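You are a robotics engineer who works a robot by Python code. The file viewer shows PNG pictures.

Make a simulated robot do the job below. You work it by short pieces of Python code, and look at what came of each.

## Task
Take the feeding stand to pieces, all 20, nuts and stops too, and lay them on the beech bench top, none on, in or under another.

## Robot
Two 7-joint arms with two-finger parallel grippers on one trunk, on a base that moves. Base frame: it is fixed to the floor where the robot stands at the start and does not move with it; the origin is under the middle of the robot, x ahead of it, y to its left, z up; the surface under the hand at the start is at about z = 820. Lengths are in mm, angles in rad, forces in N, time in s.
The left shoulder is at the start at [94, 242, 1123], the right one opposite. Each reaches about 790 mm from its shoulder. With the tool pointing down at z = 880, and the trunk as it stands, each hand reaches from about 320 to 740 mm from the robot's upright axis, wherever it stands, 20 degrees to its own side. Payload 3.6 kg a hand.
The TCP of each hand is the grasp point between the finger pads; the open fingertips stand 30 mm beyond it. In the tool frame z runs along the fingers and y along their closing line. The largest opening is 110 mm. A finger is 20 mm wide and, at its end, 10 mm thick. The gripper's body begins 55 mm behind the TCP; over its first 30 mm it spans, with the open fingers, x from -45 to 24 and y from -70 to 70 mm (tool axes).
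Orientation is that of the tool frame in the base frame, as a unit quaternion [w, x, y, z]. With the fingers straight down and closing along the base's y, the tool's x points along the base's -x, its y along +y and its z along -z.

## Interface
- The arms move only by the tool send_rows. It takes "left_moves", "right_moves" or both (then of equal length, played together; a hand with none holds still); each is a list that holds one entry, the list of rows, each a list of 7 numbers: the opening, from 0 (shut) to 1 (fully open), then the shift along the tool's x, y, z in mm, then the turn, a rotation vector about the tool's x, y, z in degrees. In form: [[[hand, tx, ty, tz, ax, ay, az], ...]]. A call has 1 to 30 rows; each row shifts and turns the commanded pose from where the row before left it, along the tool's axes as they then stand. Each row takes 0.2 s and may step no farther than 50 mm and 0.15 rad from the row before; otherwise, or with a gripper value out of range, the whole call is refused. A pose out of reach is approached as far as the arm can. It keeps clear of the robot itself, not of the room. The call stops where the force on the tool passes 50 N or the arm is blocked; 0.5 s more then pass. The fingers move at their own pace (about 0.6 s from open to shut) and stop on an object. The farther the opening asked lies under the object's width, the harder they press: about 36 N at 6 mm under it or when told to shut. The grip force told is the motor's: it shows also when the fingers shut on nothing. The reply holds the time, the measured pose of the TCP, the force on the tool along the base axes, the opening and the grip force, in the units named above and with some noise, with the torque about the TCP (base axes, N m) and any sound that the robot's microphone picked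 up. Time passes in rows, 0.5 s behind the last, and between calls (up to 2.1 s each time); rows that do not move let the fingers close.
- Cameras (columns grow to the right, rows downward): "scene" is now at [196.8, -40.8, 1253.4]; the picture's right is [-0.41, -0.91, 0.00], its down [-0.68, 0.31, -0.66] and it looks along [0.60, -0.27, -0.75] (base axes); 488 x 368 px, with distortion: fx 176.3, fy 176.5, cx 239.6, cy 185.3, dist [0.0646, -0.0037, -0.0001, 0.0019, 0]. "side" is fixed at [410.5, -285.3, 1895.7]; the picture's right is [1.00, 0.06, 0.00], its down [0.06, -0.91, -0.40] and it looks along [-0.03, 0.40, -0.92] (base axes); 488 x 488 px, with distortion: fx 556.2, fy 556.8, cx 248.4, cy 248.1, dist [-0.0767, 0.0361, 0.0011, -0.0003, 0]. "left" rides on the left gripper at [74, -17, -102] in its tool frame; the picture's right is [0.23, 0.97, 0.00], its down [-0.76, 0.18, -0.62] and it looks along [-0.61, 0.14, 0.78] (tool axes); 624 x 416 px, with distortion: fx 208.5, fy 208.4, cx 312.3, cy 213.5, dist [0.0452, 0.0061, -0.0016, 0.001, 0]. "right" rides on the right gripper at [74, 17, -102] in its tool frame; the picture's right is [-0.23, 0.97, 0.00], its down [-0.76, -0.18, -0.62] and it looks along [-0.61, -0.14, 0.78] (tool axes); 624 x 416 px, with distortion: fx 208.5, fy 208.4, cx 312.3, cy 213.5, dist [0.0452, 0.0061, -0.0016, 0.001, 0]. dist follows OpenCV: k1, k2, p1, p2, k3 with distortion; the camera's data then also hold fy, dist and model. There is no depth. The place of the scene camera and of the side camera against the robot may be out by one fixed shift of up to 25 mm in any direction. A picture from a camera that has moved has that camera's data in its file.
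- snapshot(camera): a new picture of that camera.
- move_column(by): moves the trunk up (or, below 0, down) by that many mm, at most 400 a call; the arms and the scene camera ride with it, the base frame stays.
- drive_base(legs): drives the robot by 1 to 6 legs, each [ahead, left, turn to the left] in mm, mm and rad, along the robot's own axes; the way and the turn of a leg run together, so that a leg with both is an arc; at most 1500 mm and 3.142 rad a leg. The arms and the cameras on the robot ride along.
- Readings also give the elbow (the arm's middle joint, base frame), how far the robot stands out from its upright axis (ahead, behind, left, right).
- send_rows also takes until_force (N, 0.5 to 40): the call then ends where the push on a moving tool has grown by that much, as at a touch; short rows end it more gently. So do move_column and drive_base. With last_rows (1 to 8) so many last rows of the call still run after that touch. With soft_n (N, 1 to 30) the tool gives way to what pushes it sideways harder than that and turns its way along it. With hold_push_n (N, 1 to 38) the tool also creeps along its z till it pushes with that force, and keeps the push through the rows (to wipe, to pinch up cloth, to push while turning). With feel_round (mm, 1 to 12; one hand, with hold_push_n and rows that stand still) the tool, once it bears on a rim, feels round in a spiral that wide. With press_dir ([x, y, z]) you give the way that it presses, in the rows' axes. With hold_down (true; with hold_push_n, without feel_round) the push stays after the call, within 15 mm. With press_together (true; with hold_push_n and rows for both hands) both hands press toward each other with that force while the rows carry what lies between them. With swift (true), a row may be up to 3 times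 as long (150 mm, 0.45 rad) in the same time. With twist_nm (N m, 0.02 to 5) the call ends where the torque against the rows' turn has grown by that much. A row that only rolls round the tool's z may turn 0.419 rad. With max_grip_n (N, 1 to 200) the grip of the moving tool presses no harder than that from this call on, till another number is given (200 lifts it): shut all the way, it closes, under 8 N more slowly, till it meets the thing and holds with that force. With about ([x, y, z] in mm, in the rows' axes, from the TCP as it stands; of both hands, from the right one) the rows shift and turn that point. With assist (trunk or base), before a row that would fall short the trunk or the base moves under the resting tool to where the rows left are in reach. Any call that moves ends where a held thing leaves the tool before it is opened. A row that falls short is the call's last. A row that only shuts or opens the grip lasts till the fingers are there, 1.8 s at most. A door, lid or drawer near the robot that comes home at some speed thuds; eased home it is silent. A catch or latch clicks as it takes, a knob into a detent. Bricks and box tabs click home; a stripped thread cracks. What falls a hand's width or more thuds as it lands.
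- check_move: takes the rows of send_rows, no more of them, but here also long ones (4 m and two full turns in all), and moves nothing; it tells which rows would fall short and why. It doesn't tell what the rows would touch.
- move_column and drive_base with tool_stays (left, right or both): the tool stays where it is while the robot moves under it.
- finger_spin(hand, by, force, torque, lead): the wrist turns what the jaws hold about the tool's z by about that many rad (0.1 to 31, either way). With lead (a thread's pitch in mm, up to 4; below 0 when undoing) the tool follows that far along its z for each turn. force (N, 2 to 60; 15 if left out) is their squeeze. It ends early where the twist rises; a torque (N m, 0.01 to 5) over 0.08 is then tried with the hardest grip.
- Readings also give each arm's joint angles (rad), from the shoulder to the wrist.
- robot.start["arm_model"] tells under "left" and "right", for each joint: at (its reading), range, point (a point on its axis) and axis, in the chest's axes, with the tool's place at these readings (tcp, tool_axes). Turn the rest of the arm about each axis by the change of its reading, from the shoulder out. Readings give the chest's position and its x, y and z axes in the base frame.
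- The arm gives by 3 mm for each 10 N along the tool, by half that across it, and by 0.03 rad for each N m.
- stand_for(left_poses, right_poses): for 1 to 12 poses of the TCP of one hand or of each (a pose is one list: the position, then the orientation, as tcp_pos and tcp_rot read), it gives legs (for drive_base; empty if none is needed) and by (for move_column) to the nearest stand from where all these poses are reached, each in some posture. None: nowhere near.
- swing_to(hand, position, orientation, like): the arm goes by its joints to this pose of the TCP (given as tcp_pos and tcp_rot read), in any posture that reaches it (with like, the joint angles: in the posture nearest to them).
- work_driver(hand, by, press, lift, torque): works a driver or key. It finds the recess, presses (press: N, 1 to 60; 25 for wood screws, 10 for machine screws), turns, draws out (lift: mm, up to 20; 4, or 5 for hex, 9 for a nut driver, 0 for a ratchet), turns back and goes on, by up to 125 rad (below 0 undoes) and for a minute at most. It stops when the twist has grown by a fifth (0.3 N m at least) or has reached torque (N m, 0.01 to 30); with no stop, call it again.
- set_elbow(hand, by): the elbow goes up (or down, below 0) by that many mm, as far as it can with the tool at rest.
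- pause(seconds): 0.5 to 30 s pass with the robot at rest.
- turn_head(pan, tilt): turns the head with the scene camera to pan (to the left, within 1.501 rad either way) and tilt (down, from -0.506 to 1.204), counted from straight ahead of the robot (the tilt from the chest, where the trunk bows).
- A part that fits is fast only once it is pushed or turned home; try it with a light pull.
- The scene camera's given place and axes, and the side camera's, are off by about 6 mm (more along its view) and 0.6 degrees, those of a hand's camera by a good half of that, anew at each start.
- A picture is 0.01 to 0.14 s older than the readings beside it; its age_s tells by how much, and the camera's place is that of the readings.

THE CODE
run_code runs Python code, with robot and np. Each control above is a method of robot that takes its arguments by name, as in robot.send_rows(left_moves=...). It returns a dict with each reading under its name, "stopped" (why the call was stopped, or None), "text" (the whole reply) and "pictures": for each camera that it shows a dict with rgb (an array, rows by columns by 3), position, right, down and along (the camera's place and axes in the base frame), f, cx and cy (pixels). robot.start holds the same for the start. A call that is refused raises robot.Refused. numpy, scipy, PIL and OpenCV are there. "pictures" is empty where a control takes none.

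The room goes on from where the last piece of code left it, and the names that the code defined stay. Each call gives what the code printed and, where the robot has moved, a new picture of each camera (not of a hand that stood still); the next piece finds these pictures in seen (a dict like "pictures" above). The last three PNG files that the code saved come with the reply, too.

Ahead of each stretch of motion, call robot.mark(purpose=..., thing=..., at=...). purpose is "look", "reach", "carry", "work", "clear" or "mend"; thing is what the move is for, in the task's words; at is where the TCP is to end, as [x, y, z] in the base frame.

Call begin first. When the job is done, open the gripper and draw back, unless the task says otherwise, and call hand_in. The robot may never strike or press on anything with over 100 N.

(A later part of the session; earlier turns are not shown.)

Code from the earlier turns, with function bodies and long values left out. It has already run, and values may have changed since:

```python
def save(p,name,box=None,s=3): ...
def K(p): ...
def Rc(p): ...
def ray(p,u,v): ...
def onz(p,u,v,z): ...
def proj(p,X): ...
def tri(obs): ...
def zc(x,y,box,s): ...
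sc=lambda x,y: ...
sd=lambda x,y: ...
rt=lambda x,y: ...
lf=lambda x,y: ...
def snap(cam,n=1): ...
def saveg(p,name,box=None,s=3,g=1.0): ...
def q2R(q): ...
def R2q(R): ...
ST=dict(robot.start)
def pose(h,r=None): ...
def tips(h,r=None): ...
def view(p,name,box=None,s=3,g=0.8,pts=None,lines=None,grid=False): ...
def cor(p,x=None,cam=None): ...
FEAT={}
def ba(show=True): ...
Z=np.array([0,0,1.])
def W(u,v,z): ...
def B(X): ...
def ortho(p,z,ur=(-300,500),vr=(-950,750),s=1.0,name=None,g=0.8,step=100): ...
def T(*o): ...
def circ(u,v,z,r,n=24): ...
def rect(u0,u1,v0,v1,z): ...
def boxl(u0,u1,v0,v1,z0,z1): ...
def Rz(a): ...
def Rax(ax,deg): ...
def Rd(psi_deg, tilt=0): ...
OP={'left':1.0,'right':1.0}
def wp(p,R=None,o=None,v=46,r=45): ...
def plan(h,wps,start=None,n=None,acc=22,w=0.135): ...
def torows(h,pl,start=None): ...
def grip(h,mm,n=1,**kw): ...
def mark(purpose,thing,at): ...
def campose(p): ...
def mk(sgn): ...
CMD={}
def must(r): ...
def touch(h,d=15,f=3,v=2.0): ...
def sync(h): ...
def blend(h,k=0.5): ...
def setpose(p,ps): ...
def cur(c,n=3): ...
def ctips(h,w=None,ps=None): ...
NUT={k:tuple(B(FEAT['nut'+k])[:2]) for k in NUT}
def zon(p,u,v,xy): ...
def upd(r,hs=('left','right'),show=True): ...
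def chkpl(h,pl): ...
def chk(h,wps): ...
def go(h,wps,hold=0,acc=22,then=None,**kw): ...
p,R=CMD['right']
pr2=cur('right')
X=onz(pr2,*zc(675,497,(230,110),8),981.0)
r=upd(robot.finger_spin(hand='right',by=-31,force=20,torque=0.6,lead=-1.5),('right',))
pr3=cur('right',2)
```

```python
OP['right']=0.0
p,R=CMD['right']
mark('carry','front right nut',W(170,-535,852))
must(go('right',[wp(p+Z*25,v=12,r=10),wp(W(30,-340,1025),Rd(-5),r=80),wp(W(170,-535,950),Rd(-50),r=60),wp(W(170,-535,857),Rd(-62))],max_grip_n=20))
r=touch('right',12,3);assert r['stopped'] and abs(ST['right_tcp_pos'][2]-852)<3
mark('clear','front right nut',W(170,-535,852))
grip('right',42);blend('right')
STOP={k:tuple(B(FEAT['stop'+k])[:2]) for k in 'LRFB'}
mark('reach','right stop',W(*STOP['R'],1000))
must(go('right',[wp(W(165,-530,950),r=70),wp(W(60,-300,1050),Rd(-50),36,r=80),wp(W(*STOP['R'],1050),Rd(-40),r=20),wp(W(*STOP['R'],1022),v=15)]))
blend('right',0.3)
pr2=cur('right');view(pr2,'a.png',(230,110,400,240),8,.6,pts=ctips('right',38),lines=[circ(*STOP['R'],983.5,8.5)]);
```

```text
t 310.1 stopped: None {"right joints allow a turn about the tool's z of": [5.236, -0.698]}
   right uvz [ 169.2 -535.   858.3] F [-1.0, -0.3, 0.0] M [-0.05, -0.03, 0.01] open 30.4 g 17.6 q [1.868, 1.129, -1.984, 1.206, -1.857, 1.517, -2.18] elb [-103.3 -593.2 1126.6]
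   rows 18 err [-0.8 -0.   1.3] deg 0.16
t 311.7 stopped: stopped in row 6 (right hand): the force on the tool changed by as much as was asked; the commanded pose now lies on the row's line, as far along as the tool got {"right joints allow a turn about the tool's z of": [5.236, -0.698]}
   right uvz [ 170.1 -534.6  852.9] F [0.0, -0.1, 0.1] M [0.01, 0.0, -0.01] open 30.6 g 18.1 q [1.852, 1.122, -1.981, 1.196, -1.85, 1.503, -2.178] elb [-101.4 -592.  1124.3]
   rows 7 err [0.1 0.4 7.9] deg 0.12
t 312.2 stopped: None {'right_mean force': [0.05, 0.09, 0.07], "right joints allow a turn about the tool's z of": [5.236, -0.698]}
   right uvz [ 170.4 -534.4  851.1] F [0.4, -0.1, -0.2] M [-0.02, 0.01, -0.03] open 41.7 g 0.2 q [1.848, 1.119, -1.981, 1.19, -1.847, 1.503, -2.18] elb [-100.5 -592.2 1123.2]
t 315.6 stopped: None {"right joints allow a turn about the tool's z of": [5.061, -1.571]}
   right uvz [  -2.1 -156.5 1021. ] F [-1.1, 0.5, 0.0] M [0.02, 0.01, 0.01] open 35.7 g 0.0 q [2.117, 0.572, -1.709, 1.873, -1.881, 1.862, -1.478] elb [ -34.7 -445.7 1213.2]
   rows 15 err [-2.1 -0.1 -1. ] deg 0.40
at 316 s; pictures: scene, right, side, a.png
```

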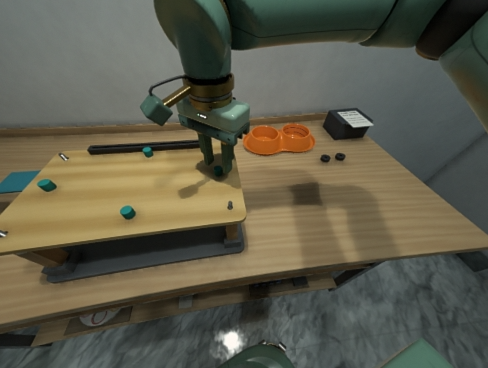

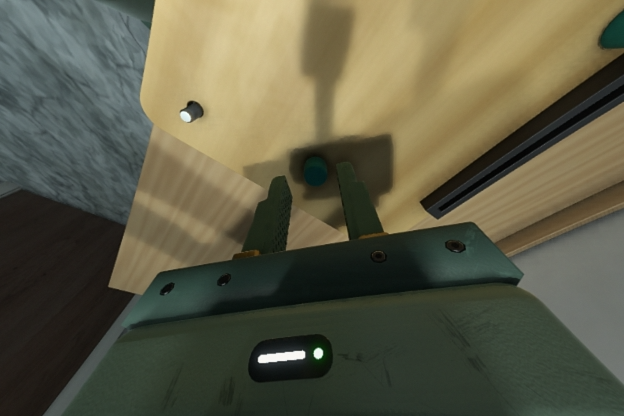

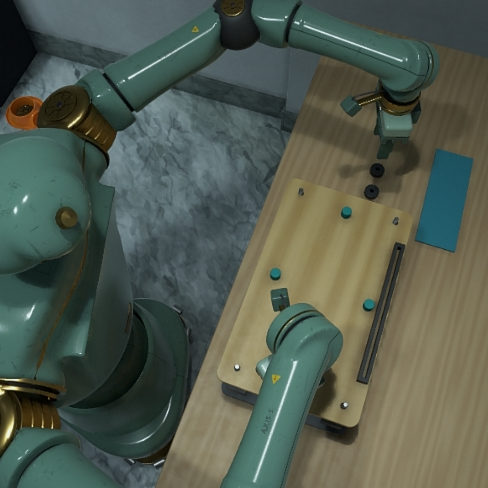

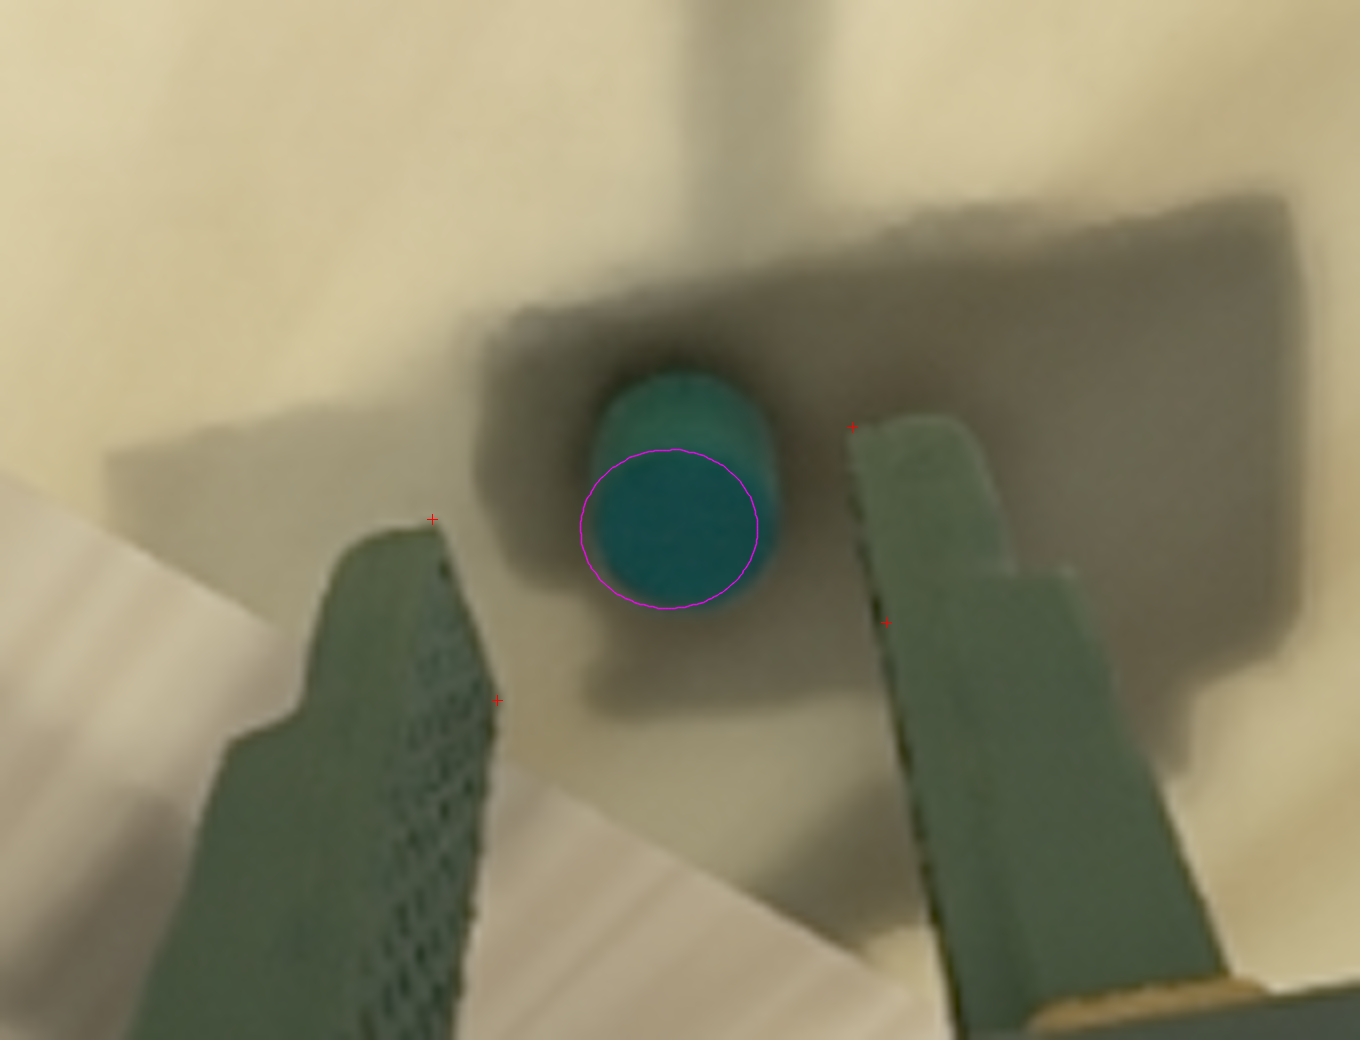

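```python
X=onz(pr2,*zc(686,531,(230,110),8),983.5);print(B(X))
must(go('right',[wp([X[0],X[1],1001],v=12)]))
grip('right',0,1,max_grip_n=25)
p,R=CMD['right']
mark('work','right stop',p+Z*10)
go('right',[wp(p+Z*10,v=3)],hold=2,until_force=10)
view(cur('scene',3),'a.png',(170,130,270,260),9,.6)
view(cur('right',2),'b.png',(150,60,450,260),5,.6);
```

```text
[   1.3 -155.4  983.5]
t 316.5 stopped: None {"right joints allow a turn about the tool's z of": [4.887, -1.571]}
   right uvz [   1.7 -154.8 1000.4] F [0.2, -0.9, -0.7] M [0.01, 0.01, 0.04] open 35.7 g 0.0 q [2.075, 0.569, -1.723, 1.876, -1.908, 1.822, -1.454] elb [ -31.3 -443.9 1200. ]
   rows 3 err [ 0.4  0.6 -0.6] deg 0.30
t 317.5 stopped: None {'right_mean force': [-0.23, -0.41, 0.02], "right joints allow a turn about the tool's z of": [4.887, -1.571]}
   right uvz [   2.  -155.1 1000.2] F [-1.1, 0.2, 0.1] M [0.03, -0.03, 0.01] open 16.8 g 23.5 q [2.075, 0.567, -1.724, 1.874, -1.906, 1.824, -1.459] elb [ -31.3 -443.9 1200. ]
t 318.9 stopped: None {'right_mean force': [0.46, 0.11, -0.25], "right joints allow a turn about the tool's z of": [5.061, -1.571], 'heard': 'pop'}
   right uvz [   1.3 -154.9 1010.5] F [1.1, 0.5, -0.3] M [-0.04, 0.03, 0.0] open 16.8 g 23.6 q [2.096, 0.565, -1.717, 1.866, -1.894, 1.841, -1.471] elb [ -34.7 -442.6 1208.6]
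   rows 6 err [ 0.   0.5 -0.5] deg 0.18
at 319 s; pictures: scene, right, side, a.png, b.png
```

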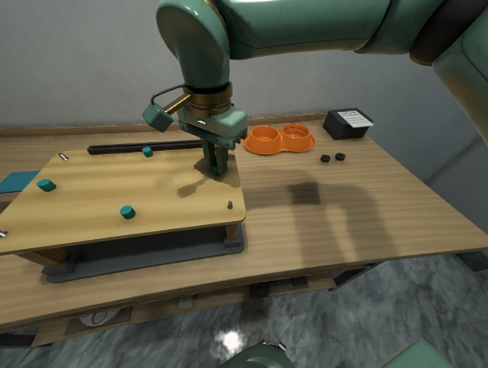

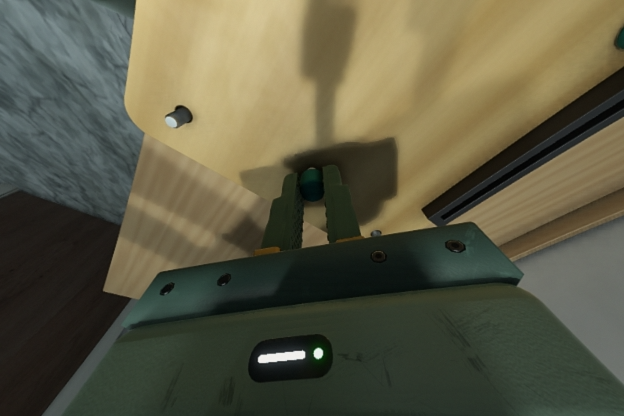

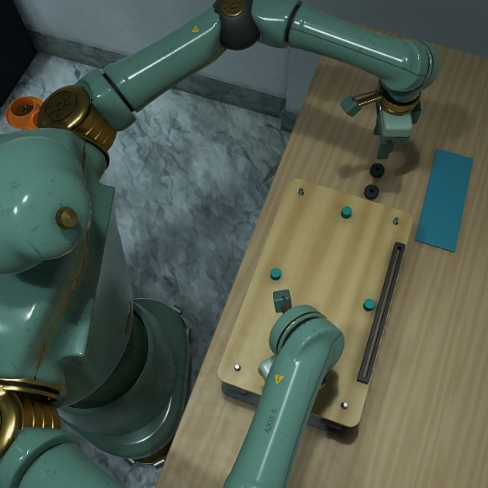

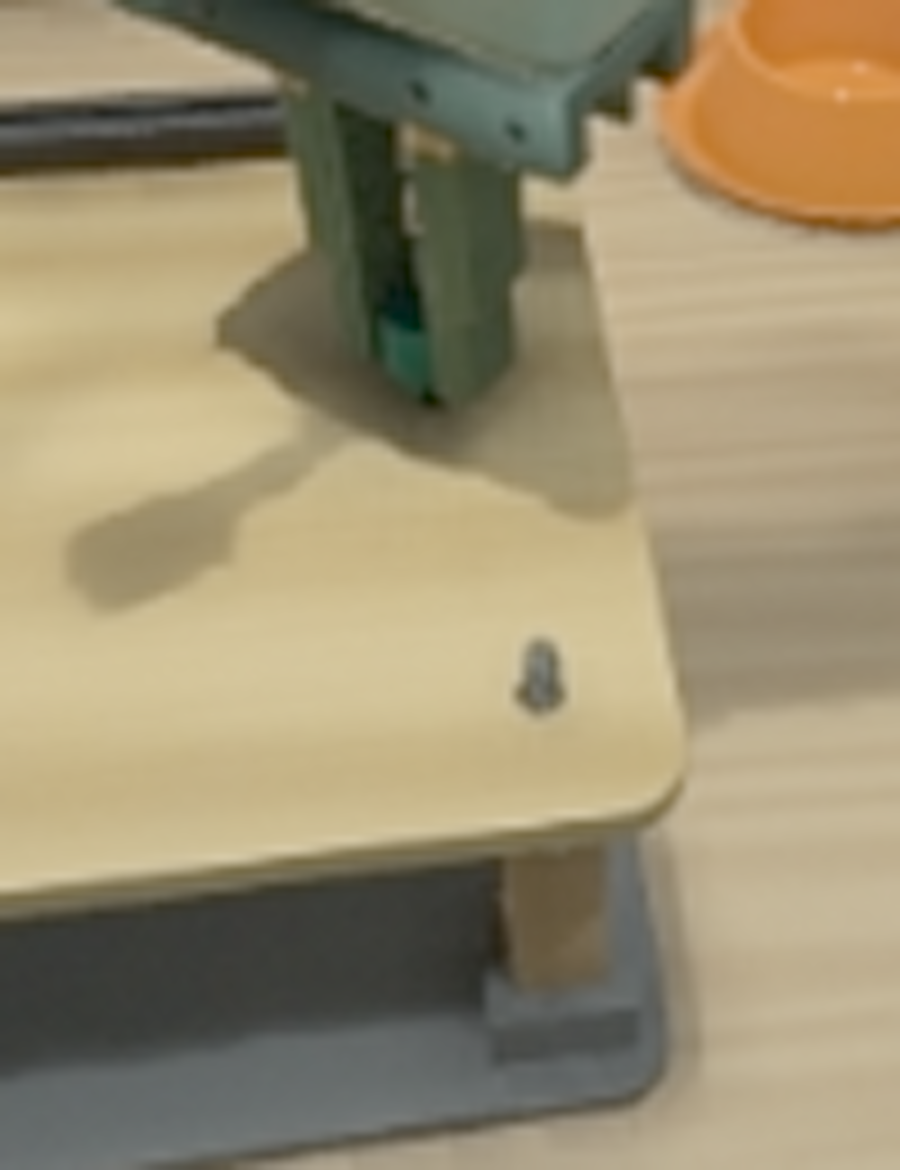

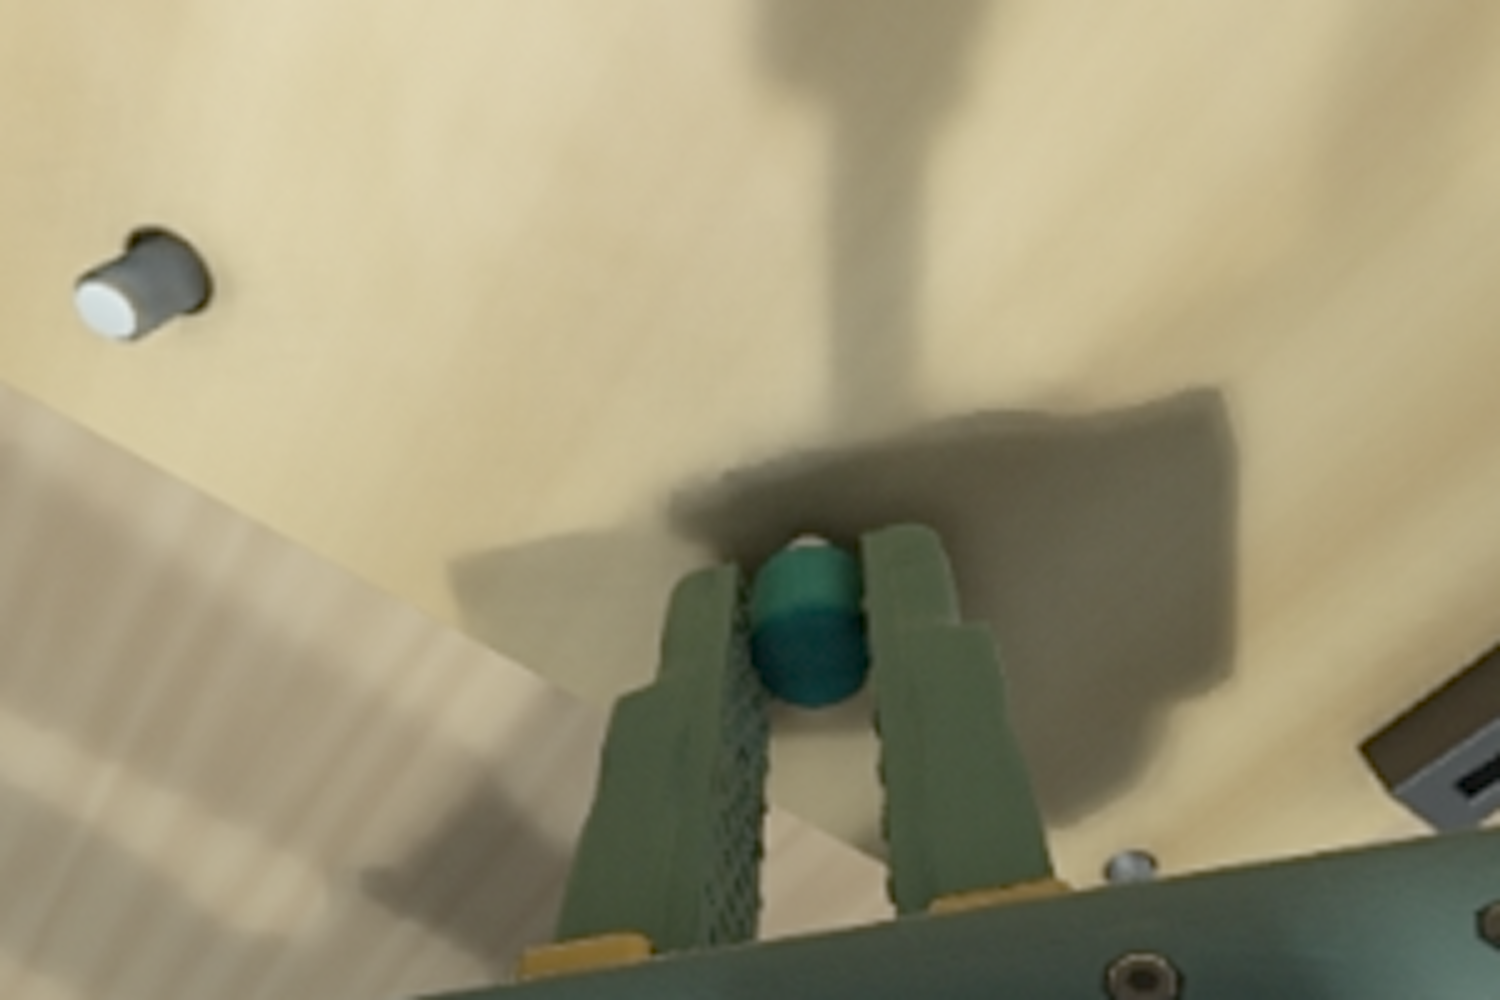

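```python
p,R=CMD['right']
mark('carry','right stop',W(170,-480,862))
must(go('right',[wp(p+Z*35,v=25,r=20),wp(W(80,-320,1040),r=80),wp(W(170,-480,960),Rd(-25),r=60),wp(W(170,-480,878))]))
view(cur('scene',8),'a.png',(280,125,340,185),16,.6)
pr5=cur('right',3);view(pr5,'b.png',(200,80,440,240),6,.6)
ortho(cur('side',5),967.5,(-120,40),(-200,-100),9,'c.png',step=10);
```

```text
t 321.9 stopped: None {"right joints allow a turn about the tool's z of": [5.76, -0.349]}
   right uvz [ 171.2 -479.9  877.3] F [-0.2, -0.1, 0.6] M [-0.03, 0.05, -0.01] open 16.8 g 23.4 q [1.916, 1.073, -1.981, 1.302, -1.892, 1.566, -2.693] elb [ -92.8 -581.8 1139.6]
   rows 13 err [ 1.2  0.1 -0.7] deg 0.36
at 322 s; pictures: scene, right, side, a.png, b.png, c.png
```

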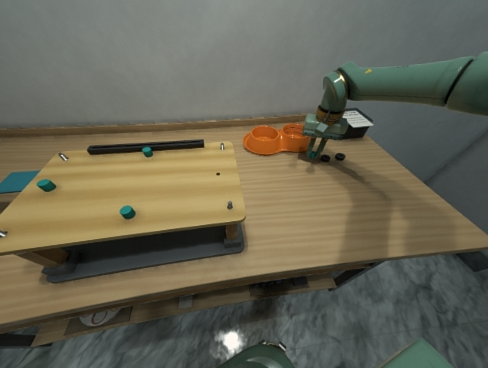

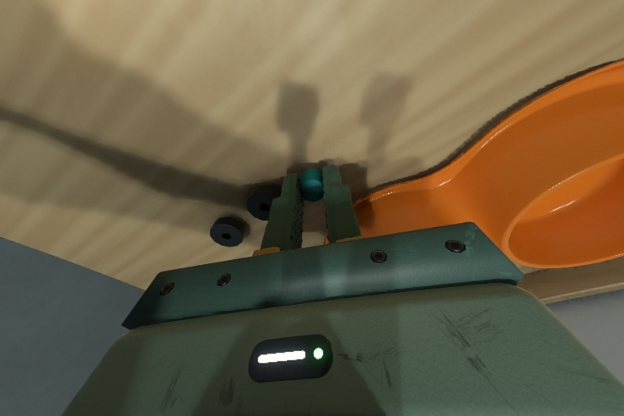

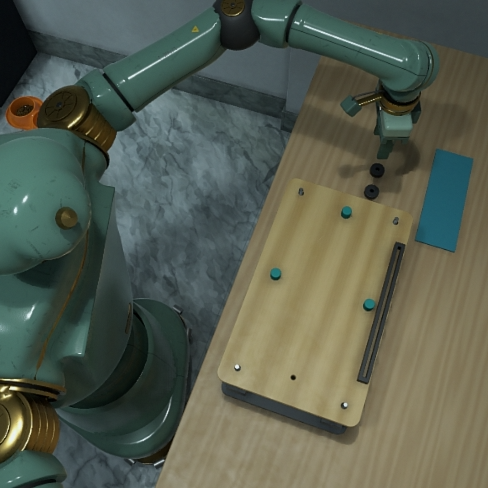

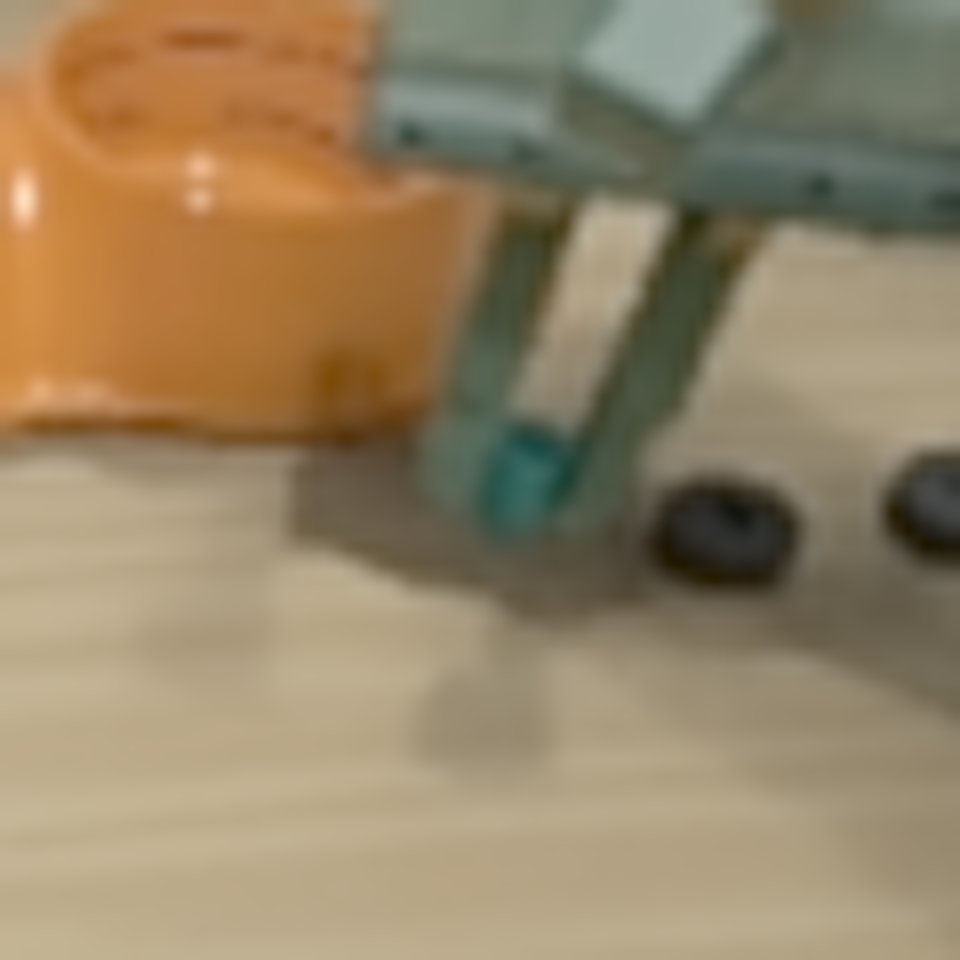

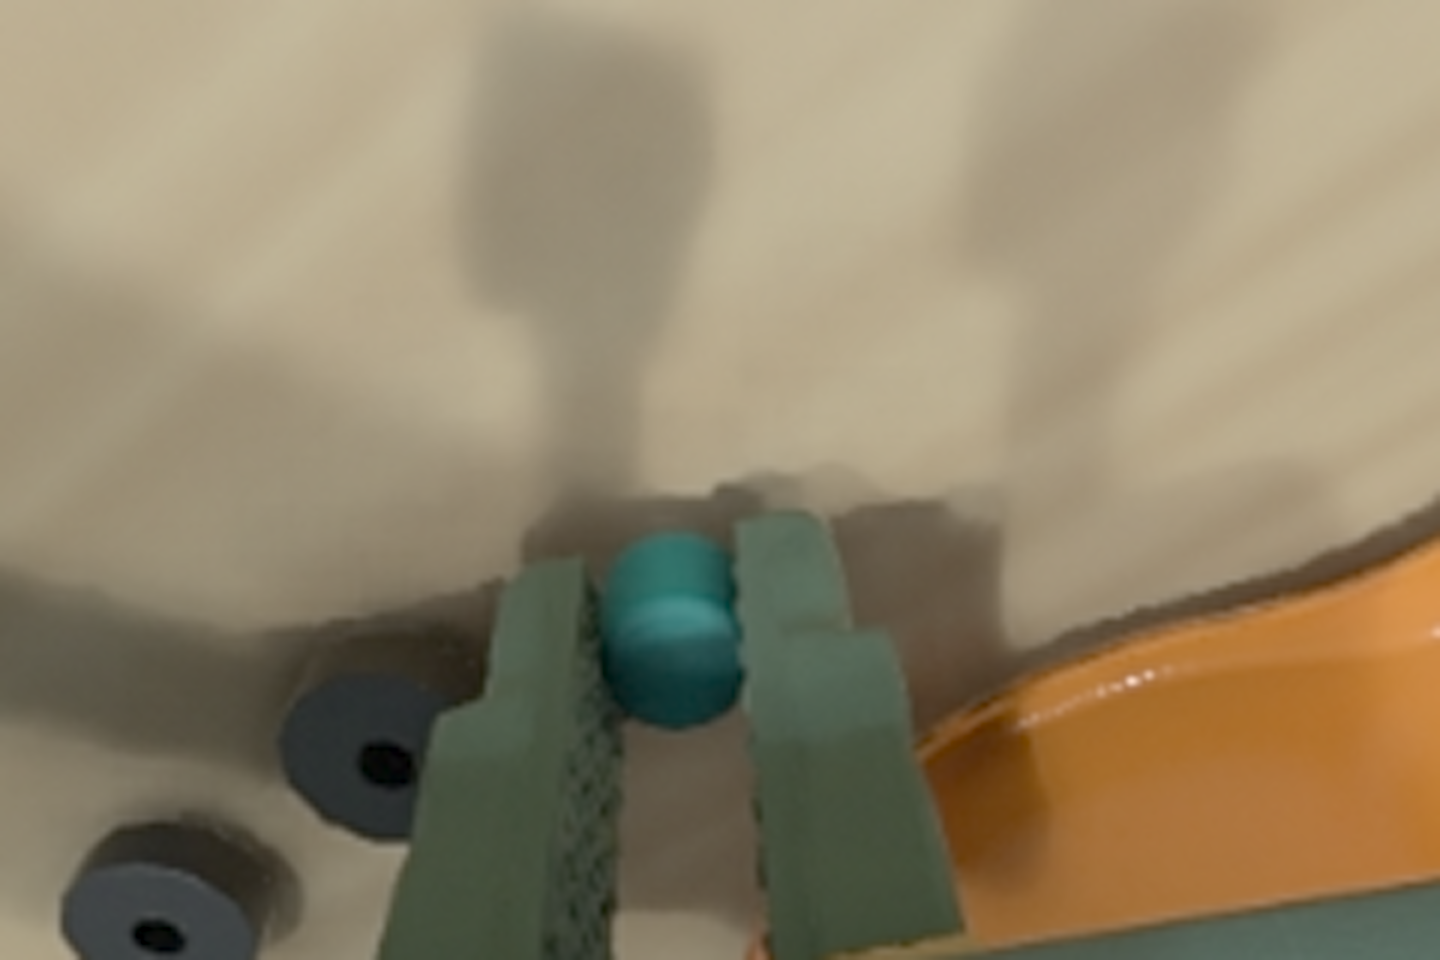

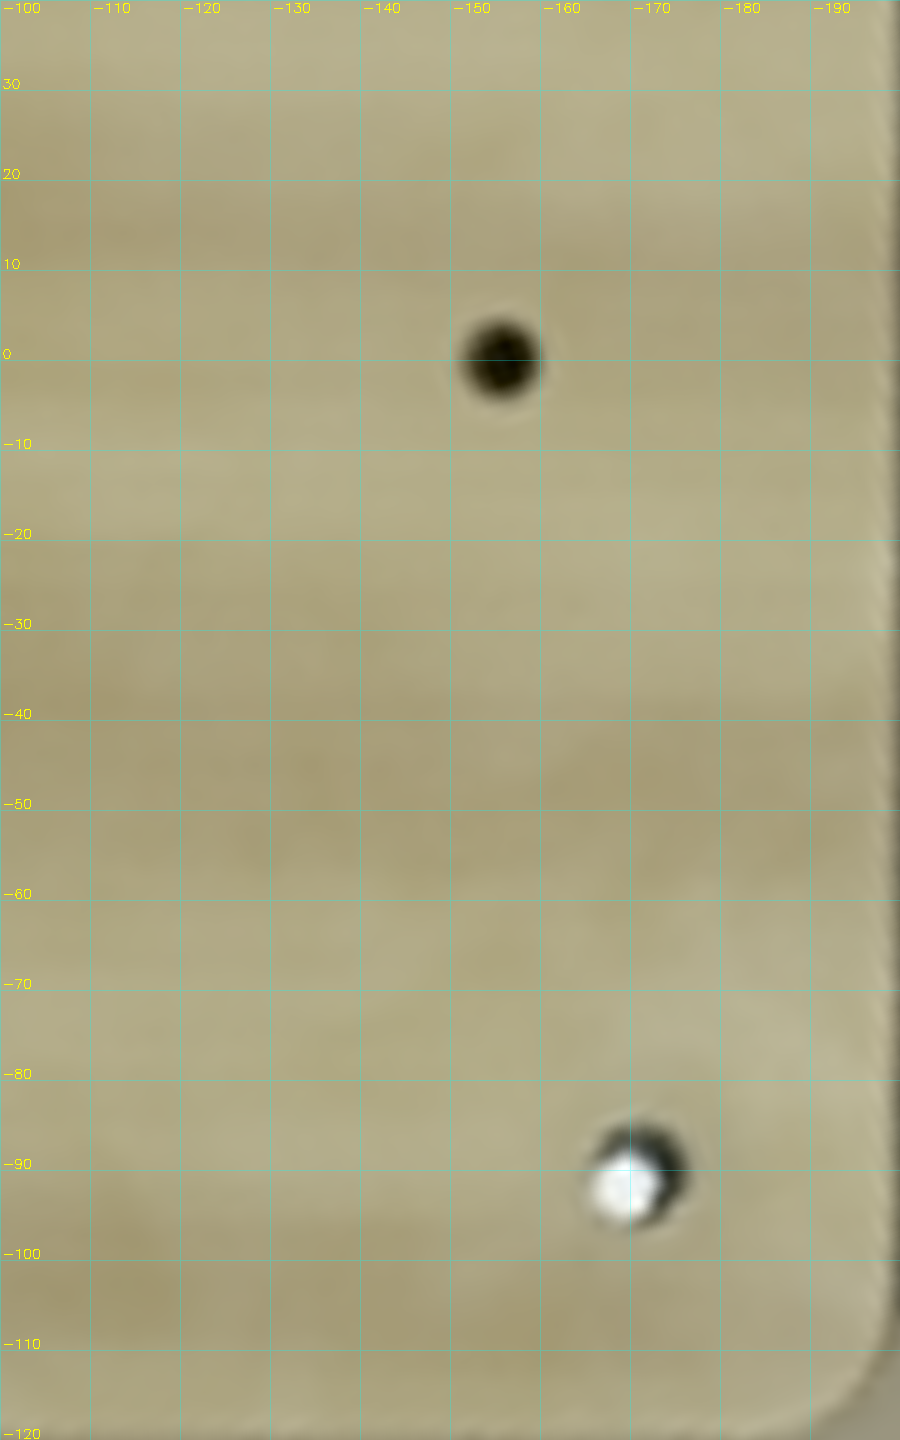

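```python
p,R=CMD['right']
r=go('right',[wp(W(170,-480,866),v=5,r=0),wp(W(170,-480,849),v=1.8)],until_force=2.5)
assert r['stopped'] and ST['right_tcp_pos'][2]<864
mark('clear','right stop',CMD['right'][0])
grip('right',32);blend('right')
view(cur('right',2),'b.png',(200,80,440,240),6,.6);
```

```text
t 324.2 stopped: stopped in row 9 (right hand): the force on the tool changed by as much as was asked; the commanded pose now lies on the row's line, as far along as the tool got {"right joints allow a turn about the tool's z of": [5.76, -0.349]}
   right uvz [ 171.5 -481.   860.2] F [0.5, -0.6, 2.1] M [-0.08, -0.01, 0.01] open 16.8 g 23.1 q [1.871, 1.061, -1.974, 1.285, -1.881, 1.52, -2.679] elb [ -89.7 -581.4 1129.3]
   rows 13 err [ 1.5 -1.  11.2] deg 0.36
t 324.9 stopped: None {'right_mean force': [0.03, -0.3, 0.09], "right joints allow a turn about the tool's z of": [5.76, -0.349]}
   right uvz [ 171.2 -480.7  860.1] F [0.6, 0.2, 0.7] M [-0.02, -0.01, -0.02] open 31.5 g 0.2 q [1.871, 1.065, -1.97, 1.288, -1.88, 1.518, -2.677] elb [ -89.7 -579.1 1132.1]
at 325 s; pictures: scene, right, side, b.png
```

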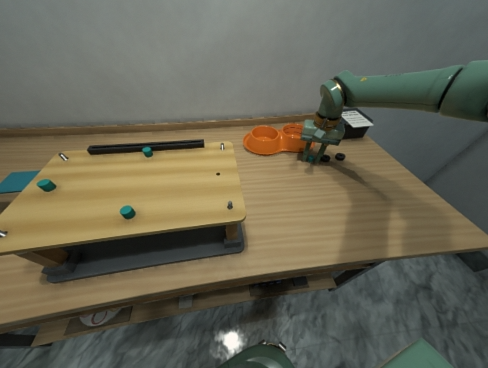

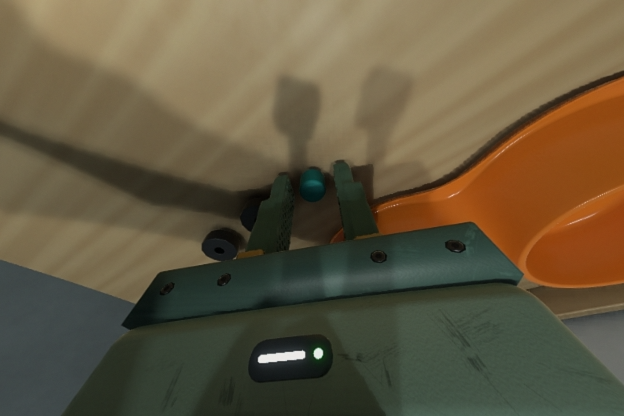

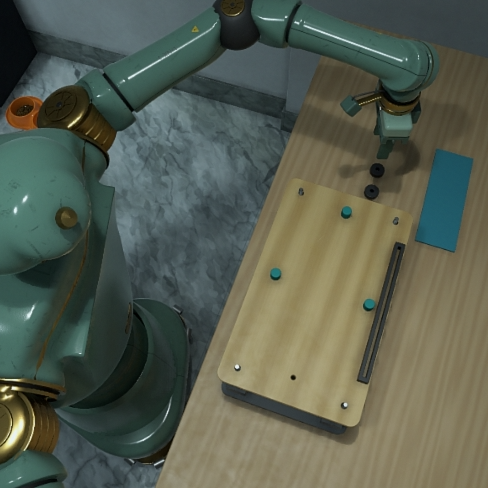

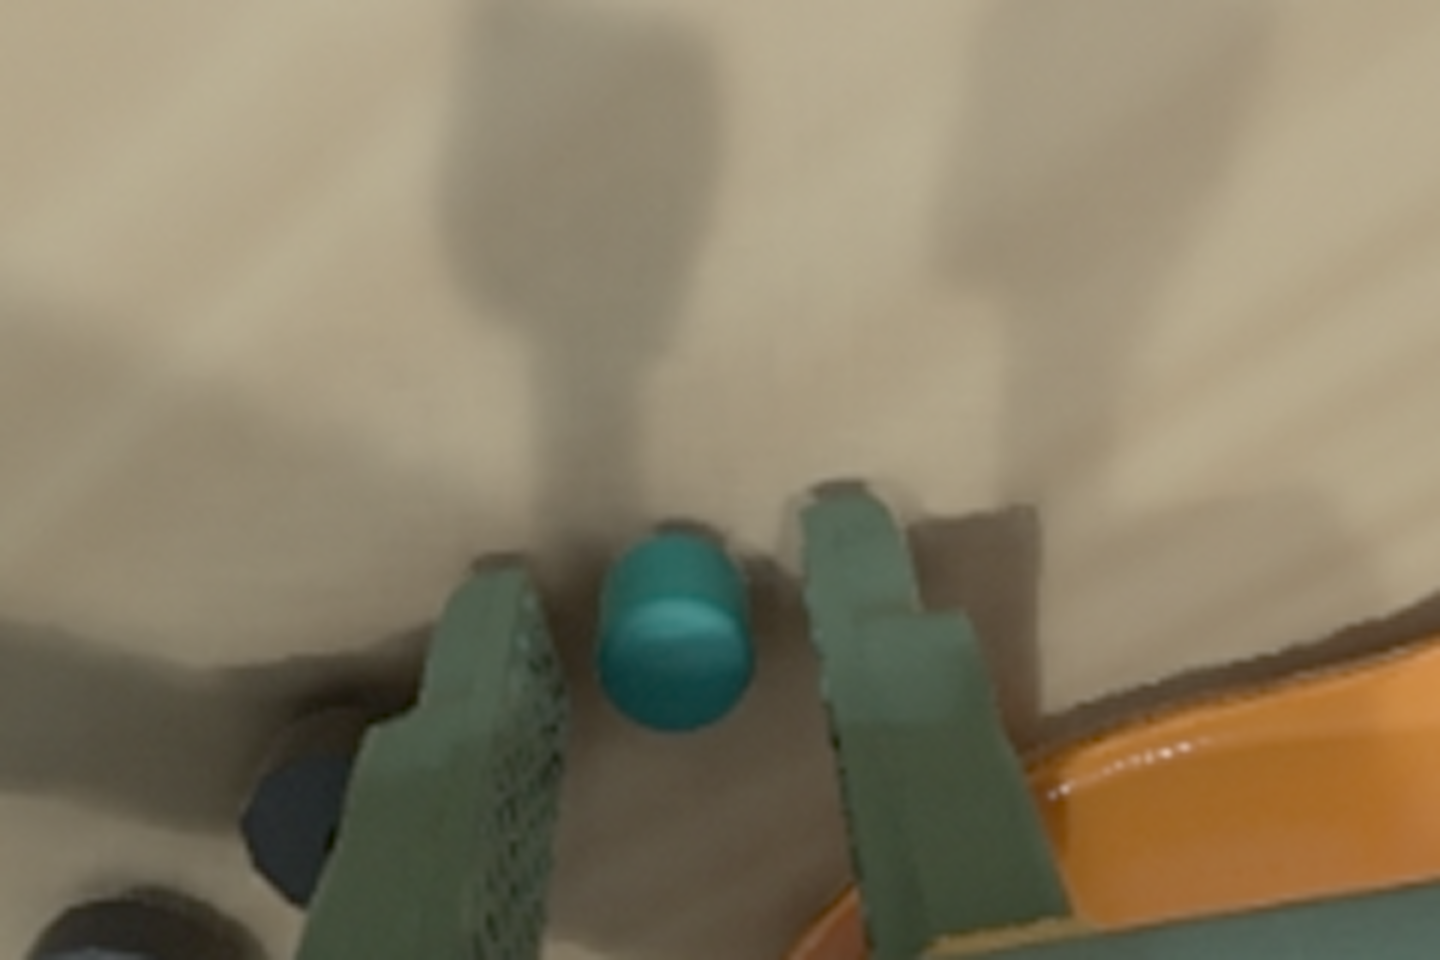

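```python
p,R=CMD['right']
G=W(82.8,0.8,1001)
mark('reach','rear stop',G)
must(go('right',[wp(p+Z*90,r=55),wp(W(130,-270,1055),Rd(-10),36,r=80),wp(G+Z*54,Rd(0),r=25),wp(G,v=14)]))
blend('right',0.3)
def axis(h,z,r): 
    p=B(CMD[h][0]);return circ(p[0],p[1],z,r)
pr2=cur('right');view(pr2,'a.png',(230,110,400,240),7,.6,pts=ctips('right',38),lines=[axis('right',983.5,8.7)]);
```

```text
t 329.2 stopped: None {"right joints allow a turn about the tool's z of": [5.76, -0.349]}
   right uvz [  82.3    3.8 1003.6] F [-0.7, -0.8, -0.5] M [-0.01, -0.01, 0.03] open 35.6 g 0.1 q [2.021, -0.031, -1.794, 0.927, -1.826, 1.862, -2.534] elb [ -49.5 -257.2 1196. ]
   rows 19 err [-0.5  3.   2.6] deg 0.34
at 329 s; pictures: scene, right, side, a.png
```

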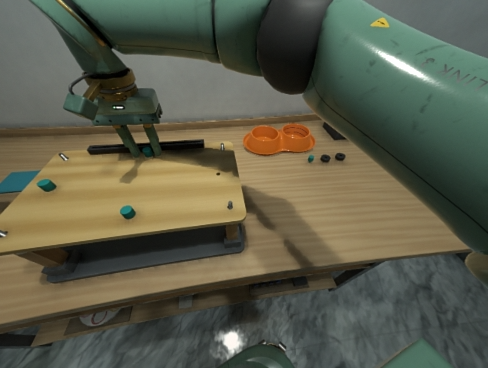

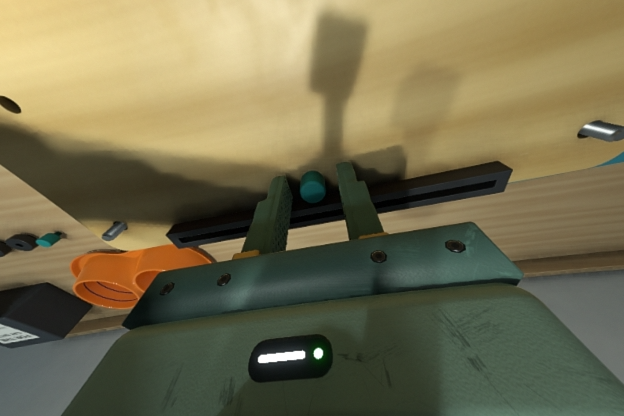

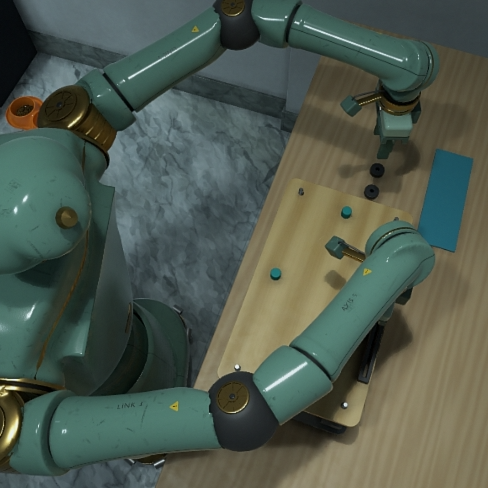

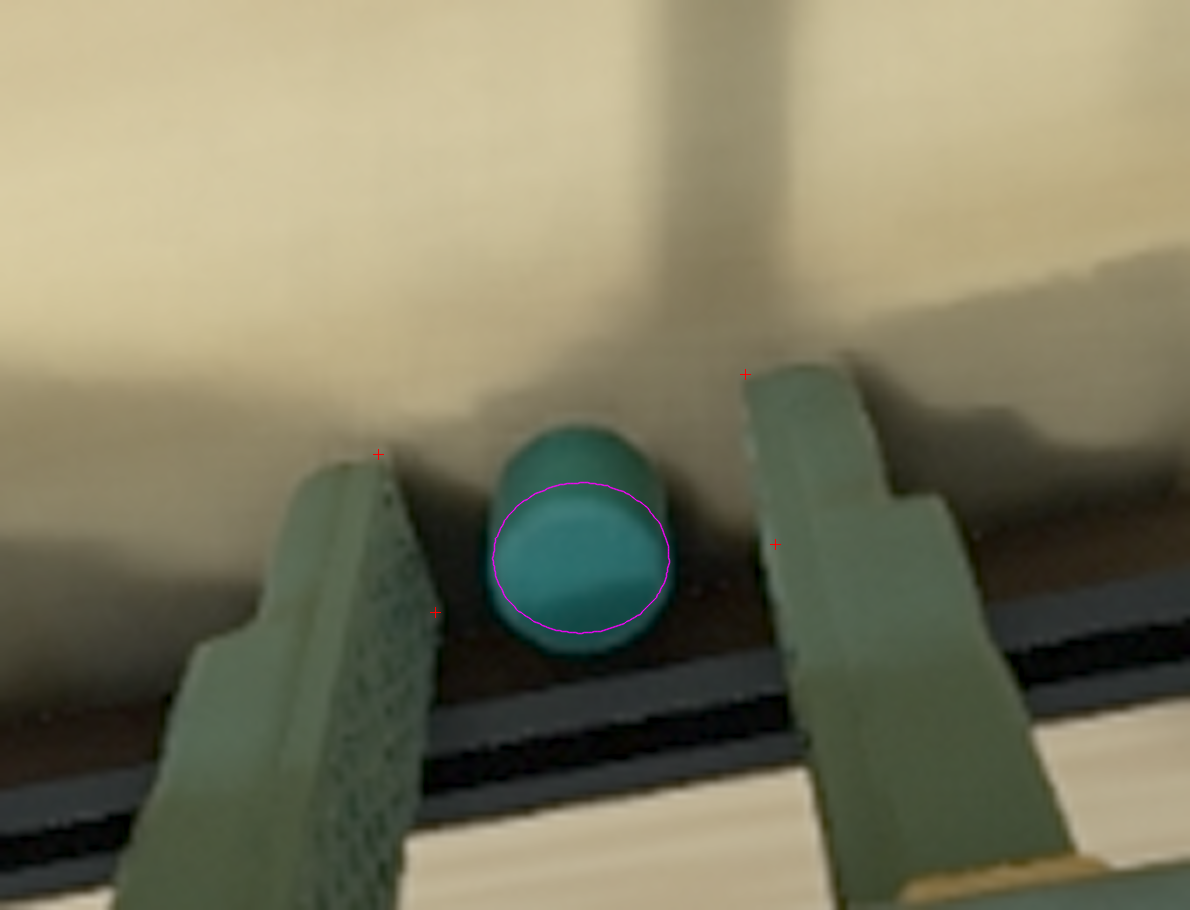

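```python
def pull_stop(h,name):
    grip(h,0,1,max_grip_n=25);blend(h,0.5)
    assert 15<ST[h+'_opening']<19
    p,R=CMD[h]
    mark('work',name,p+Z*10)
    r=go(h,[wp(p+Z*10,v=3.5)],until_force=12);must(r)
    assert r.get('heard') and ST[h+'_contact_force'][2]>-2, 'no pop'
    return p[2]
def set_stop(h,name,zg):
    r=touch(h,14,2.5,1.8);assert r['stopped'] and abs(ST[h+'_tcp_pos'][2]-(zg-141))<3.5
    mark('clear',name,CMD[h][0]);grip(h,32);blend(h)
zg=pull_stop('right','rear stop')
p,R=CMD['right']
mark('carry','rear stop',W(170,-432,zg-141))
must(go('right',[wp(p+Z*38,v=25,r=20),wp(W(120,-300,1048),Rd(-25),r=80),wp(W(170,-432,960),Rd(-40),r=60),wp(W(170,-432,zg-136))]))
set_stop('right','rear stop',zg)
view(cur('right',1),'b.png',(200,80,440,240),4,.6)
mark('clear','rear stop',W(165,-425,930))
must(go('right',[wp(CMD['right'][0]+Z*40,r=15),wp(W(165,-425,930))]))
G=W(-0.6,157.6,1001)
mark('reach','left stop',G)
must(go('left',[wp(W(10,240,1050),None,36,r=40),wp(G+Z*45,Rd(10),r=25),wp(G,v=14)]))
blend('left',0.3)
pr2=cur('left');view(pr2,'a.png',(230,110,400,240),7,.6,pts=ctips('left',38),lines=[axis('left',983.5,8.7)]);
```

```text
t 330.1 stopped: None {'right_mean force': [-0.05, -0.3, 0.05], "right joints allow a turn about the tool's z of": [5.76, -0.349], 'heard': 'pop'}
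   right uvz [  82.8    4.  1003.6] F [-1.4, 0.3, -0.1] M [-0.03, 0.04, -0.01] open 16.8 g 23.6 q [2.021, -0.035, -1.796, 0.918, -1.824, 1.866, -2.541] elb [ -48.8 -255.4 1189.3]
t 331.4 stopped: None {"right joints allow a turn about the tool's z of": [5.76, -0.349]}
   right uvz [  82.7    0.7 1012.1] F [-0.6, 0.7, 0.4] M [0.03, -0.01, -0.01] open 16.8 g 23.4 q [2.039, -0.037, -1.796, 0.913, -1.819, 1.881, -2.553] elb [ -49.4 -254.3 1199.8]
   rows 4 err [-0.1 -2.1 -0.6] deg 0.10
Traceback (most recent call last):
  File "code36", line 13, in <module>
    zg=pull_stop('right','rear stop')
  File "code36", line 8, in pull_stop
    assert r.get('heard') and ST[h+'_contact_force'][2]>-2, 'no pop'
           ^^^^^^^^^^^^^^^^^^^^^^^^^^^^^^^^^^^^^^^^^^^^^^^
AssertionError: no pop
at 331 s; pictures: scene, right, side
```

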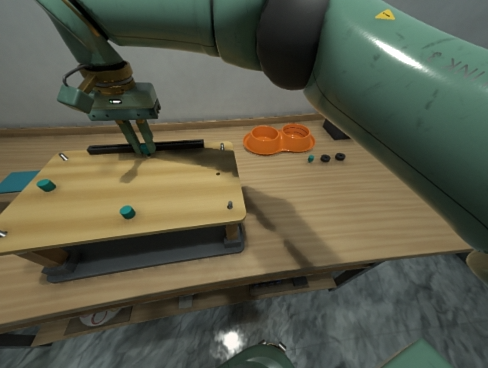

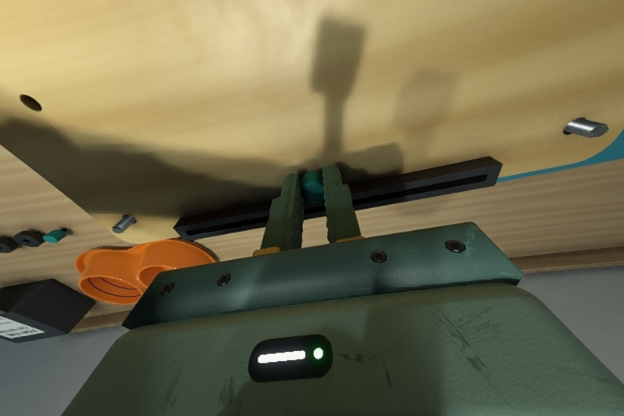

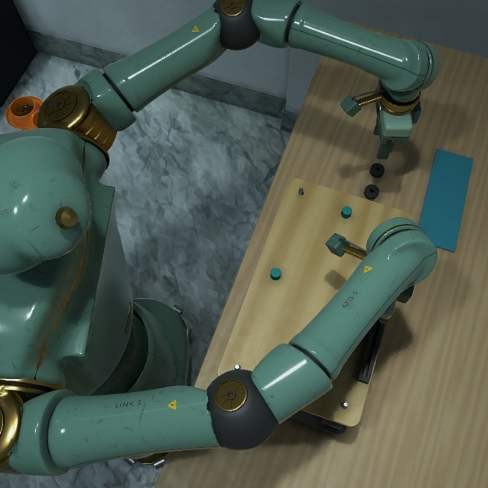

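```python
def pull_stop(h,name):
    grip(h,0,1,max_grip_n=25);blend(h,0.4)
    assert 15<ST[h+'_opening']<19
    p,R=CMD[h]
    mark('work',name,p+Z*10)
    r=go(h,[wp(p+Z*10,v=3.5)],until_force=12);must(r)
    assert ST[h+'_contact_force'][2]>-1.7, 'load'
    return p[2]
zg=1001
p,R=CMD['right']
mark('carry','rear stop',W(170,-432,zg-141))
must(go('right',[wp(p+Z*38,v=25,r=20),wp(W(120,-300,1048),Rd(-25),r=80),wp(W(170,-432,960),Rd(-40),r=60),wp(W(170,-432,zg-134))]))
set_stop('right','rear stop',zg)
view(cur('right',1),'b.png',(200,80,440,240),4,.6)
mark('clear','rear stop',W(165,-425,930))
must(go('right',[wp(CMD['right'][0]+Z*40,r=15),wp(W(165,-425,930))]))
G=W(-0.6,157.6,1001)
mark('reach','left stop',G)
must(go('left',[wp(W(10,240,1050),None,36,r=40),wp(G+Z*45,Rd(10),r=25),wp(G,v=14)]))
blend('left',0.3)
pr2=cur('left');view(pr2,'a.png',(230,110,400,240),7,.6,pts=ctips('left',38),lines=[axis('left',983.5,8.7)]);
```

```text
t 335.0 stopped: None {"right joints allow a turn about the tool's z of": [5.411, -0.698]}
   right uvz [ 168.8 -433.1  866.9] F [-0.1, -0.1, -0.1] M [-0.01, 0.0, 0.05] open 16.8 g 23.3 q [1.869, 1.011, -1.943, 1.354, -1.906, 1.536, -2.297] elb [ -78.  -565.9 1134. ]
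   rows 16 err [-1.2 -1.1 -0.1] deg 0.19
t 336.4 stopped: stopped in row 5 (right hand): the force on the tool changed by as much as was asked; the commanded pose now lies on the row's line, as far along as the tool got {"right joints allow a turn about the tool's z of": [5.411, -0.698]}
   right uvz [ 169.6 -433.   863. ] F [-0.3, 0.2, 0.1] M [-0.05, 0.03, 0.02] open 16.8 g 23.7 q [1.861, 1.007, -1.941, 1.349, -1.904, 1.529, -2.297] elb [ -76.7 -563.4 1130.2]
   rows 8 err [-0.4 -1.  10. ] deg 0.33
t 337.1 stopped: None {'right_mean force': [-0.09, -0.21, -0.15], "right joints allow a turn about the tool's z of": [5.411, -0.698]}
   right uvz [ 169.  -433.1  863.2] F [-0.1, 0.1, 0.1] M [-0.01, 0.0, -0.02] open 31.7 g 0.1 q [1.861, 1.007, -1.941, 1.351, -1.906, 1.527, -2.293] elb [ -76.7 -563.4 1130.2]
t 338.3 stopped: None {"right joints allow a turn about the tool's z of": [5.76, -0.698]}
   right uvz [ 164.  -425.1  930. ] F [0.9, -0.1, -0.1] M [-0.03, 0.01, -0.04] open 31.7 g 0.1 q [2.016, 1.025, -1.946, 1.41, -1.939, 1.703, -2.335] elb [ -84.6 -568.2 1157.9]
   rows 4 err [-1.  -0.1  0. ] deg 0.00
t 340.4 stopped: None {"left joints allow a turn about the tool's z of": [5.061, -2.094]}
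   left uvz [  -3.   156.3 1000.2] F [-0.2, 0.2, 0.7] M [-0.01, -0.03, -0.02] open 36.4 g 0.1 q [2.107, 0.599, -1.843, 1.567, 2.4, -1.798, 1.372] elb [-250.8  306.7 1205. ]
   rows 9 err [-2.4 -1.3 -0.8] deg 0.48
at 340 s; pictures: scene, right, left, side, b.png, a.png
```

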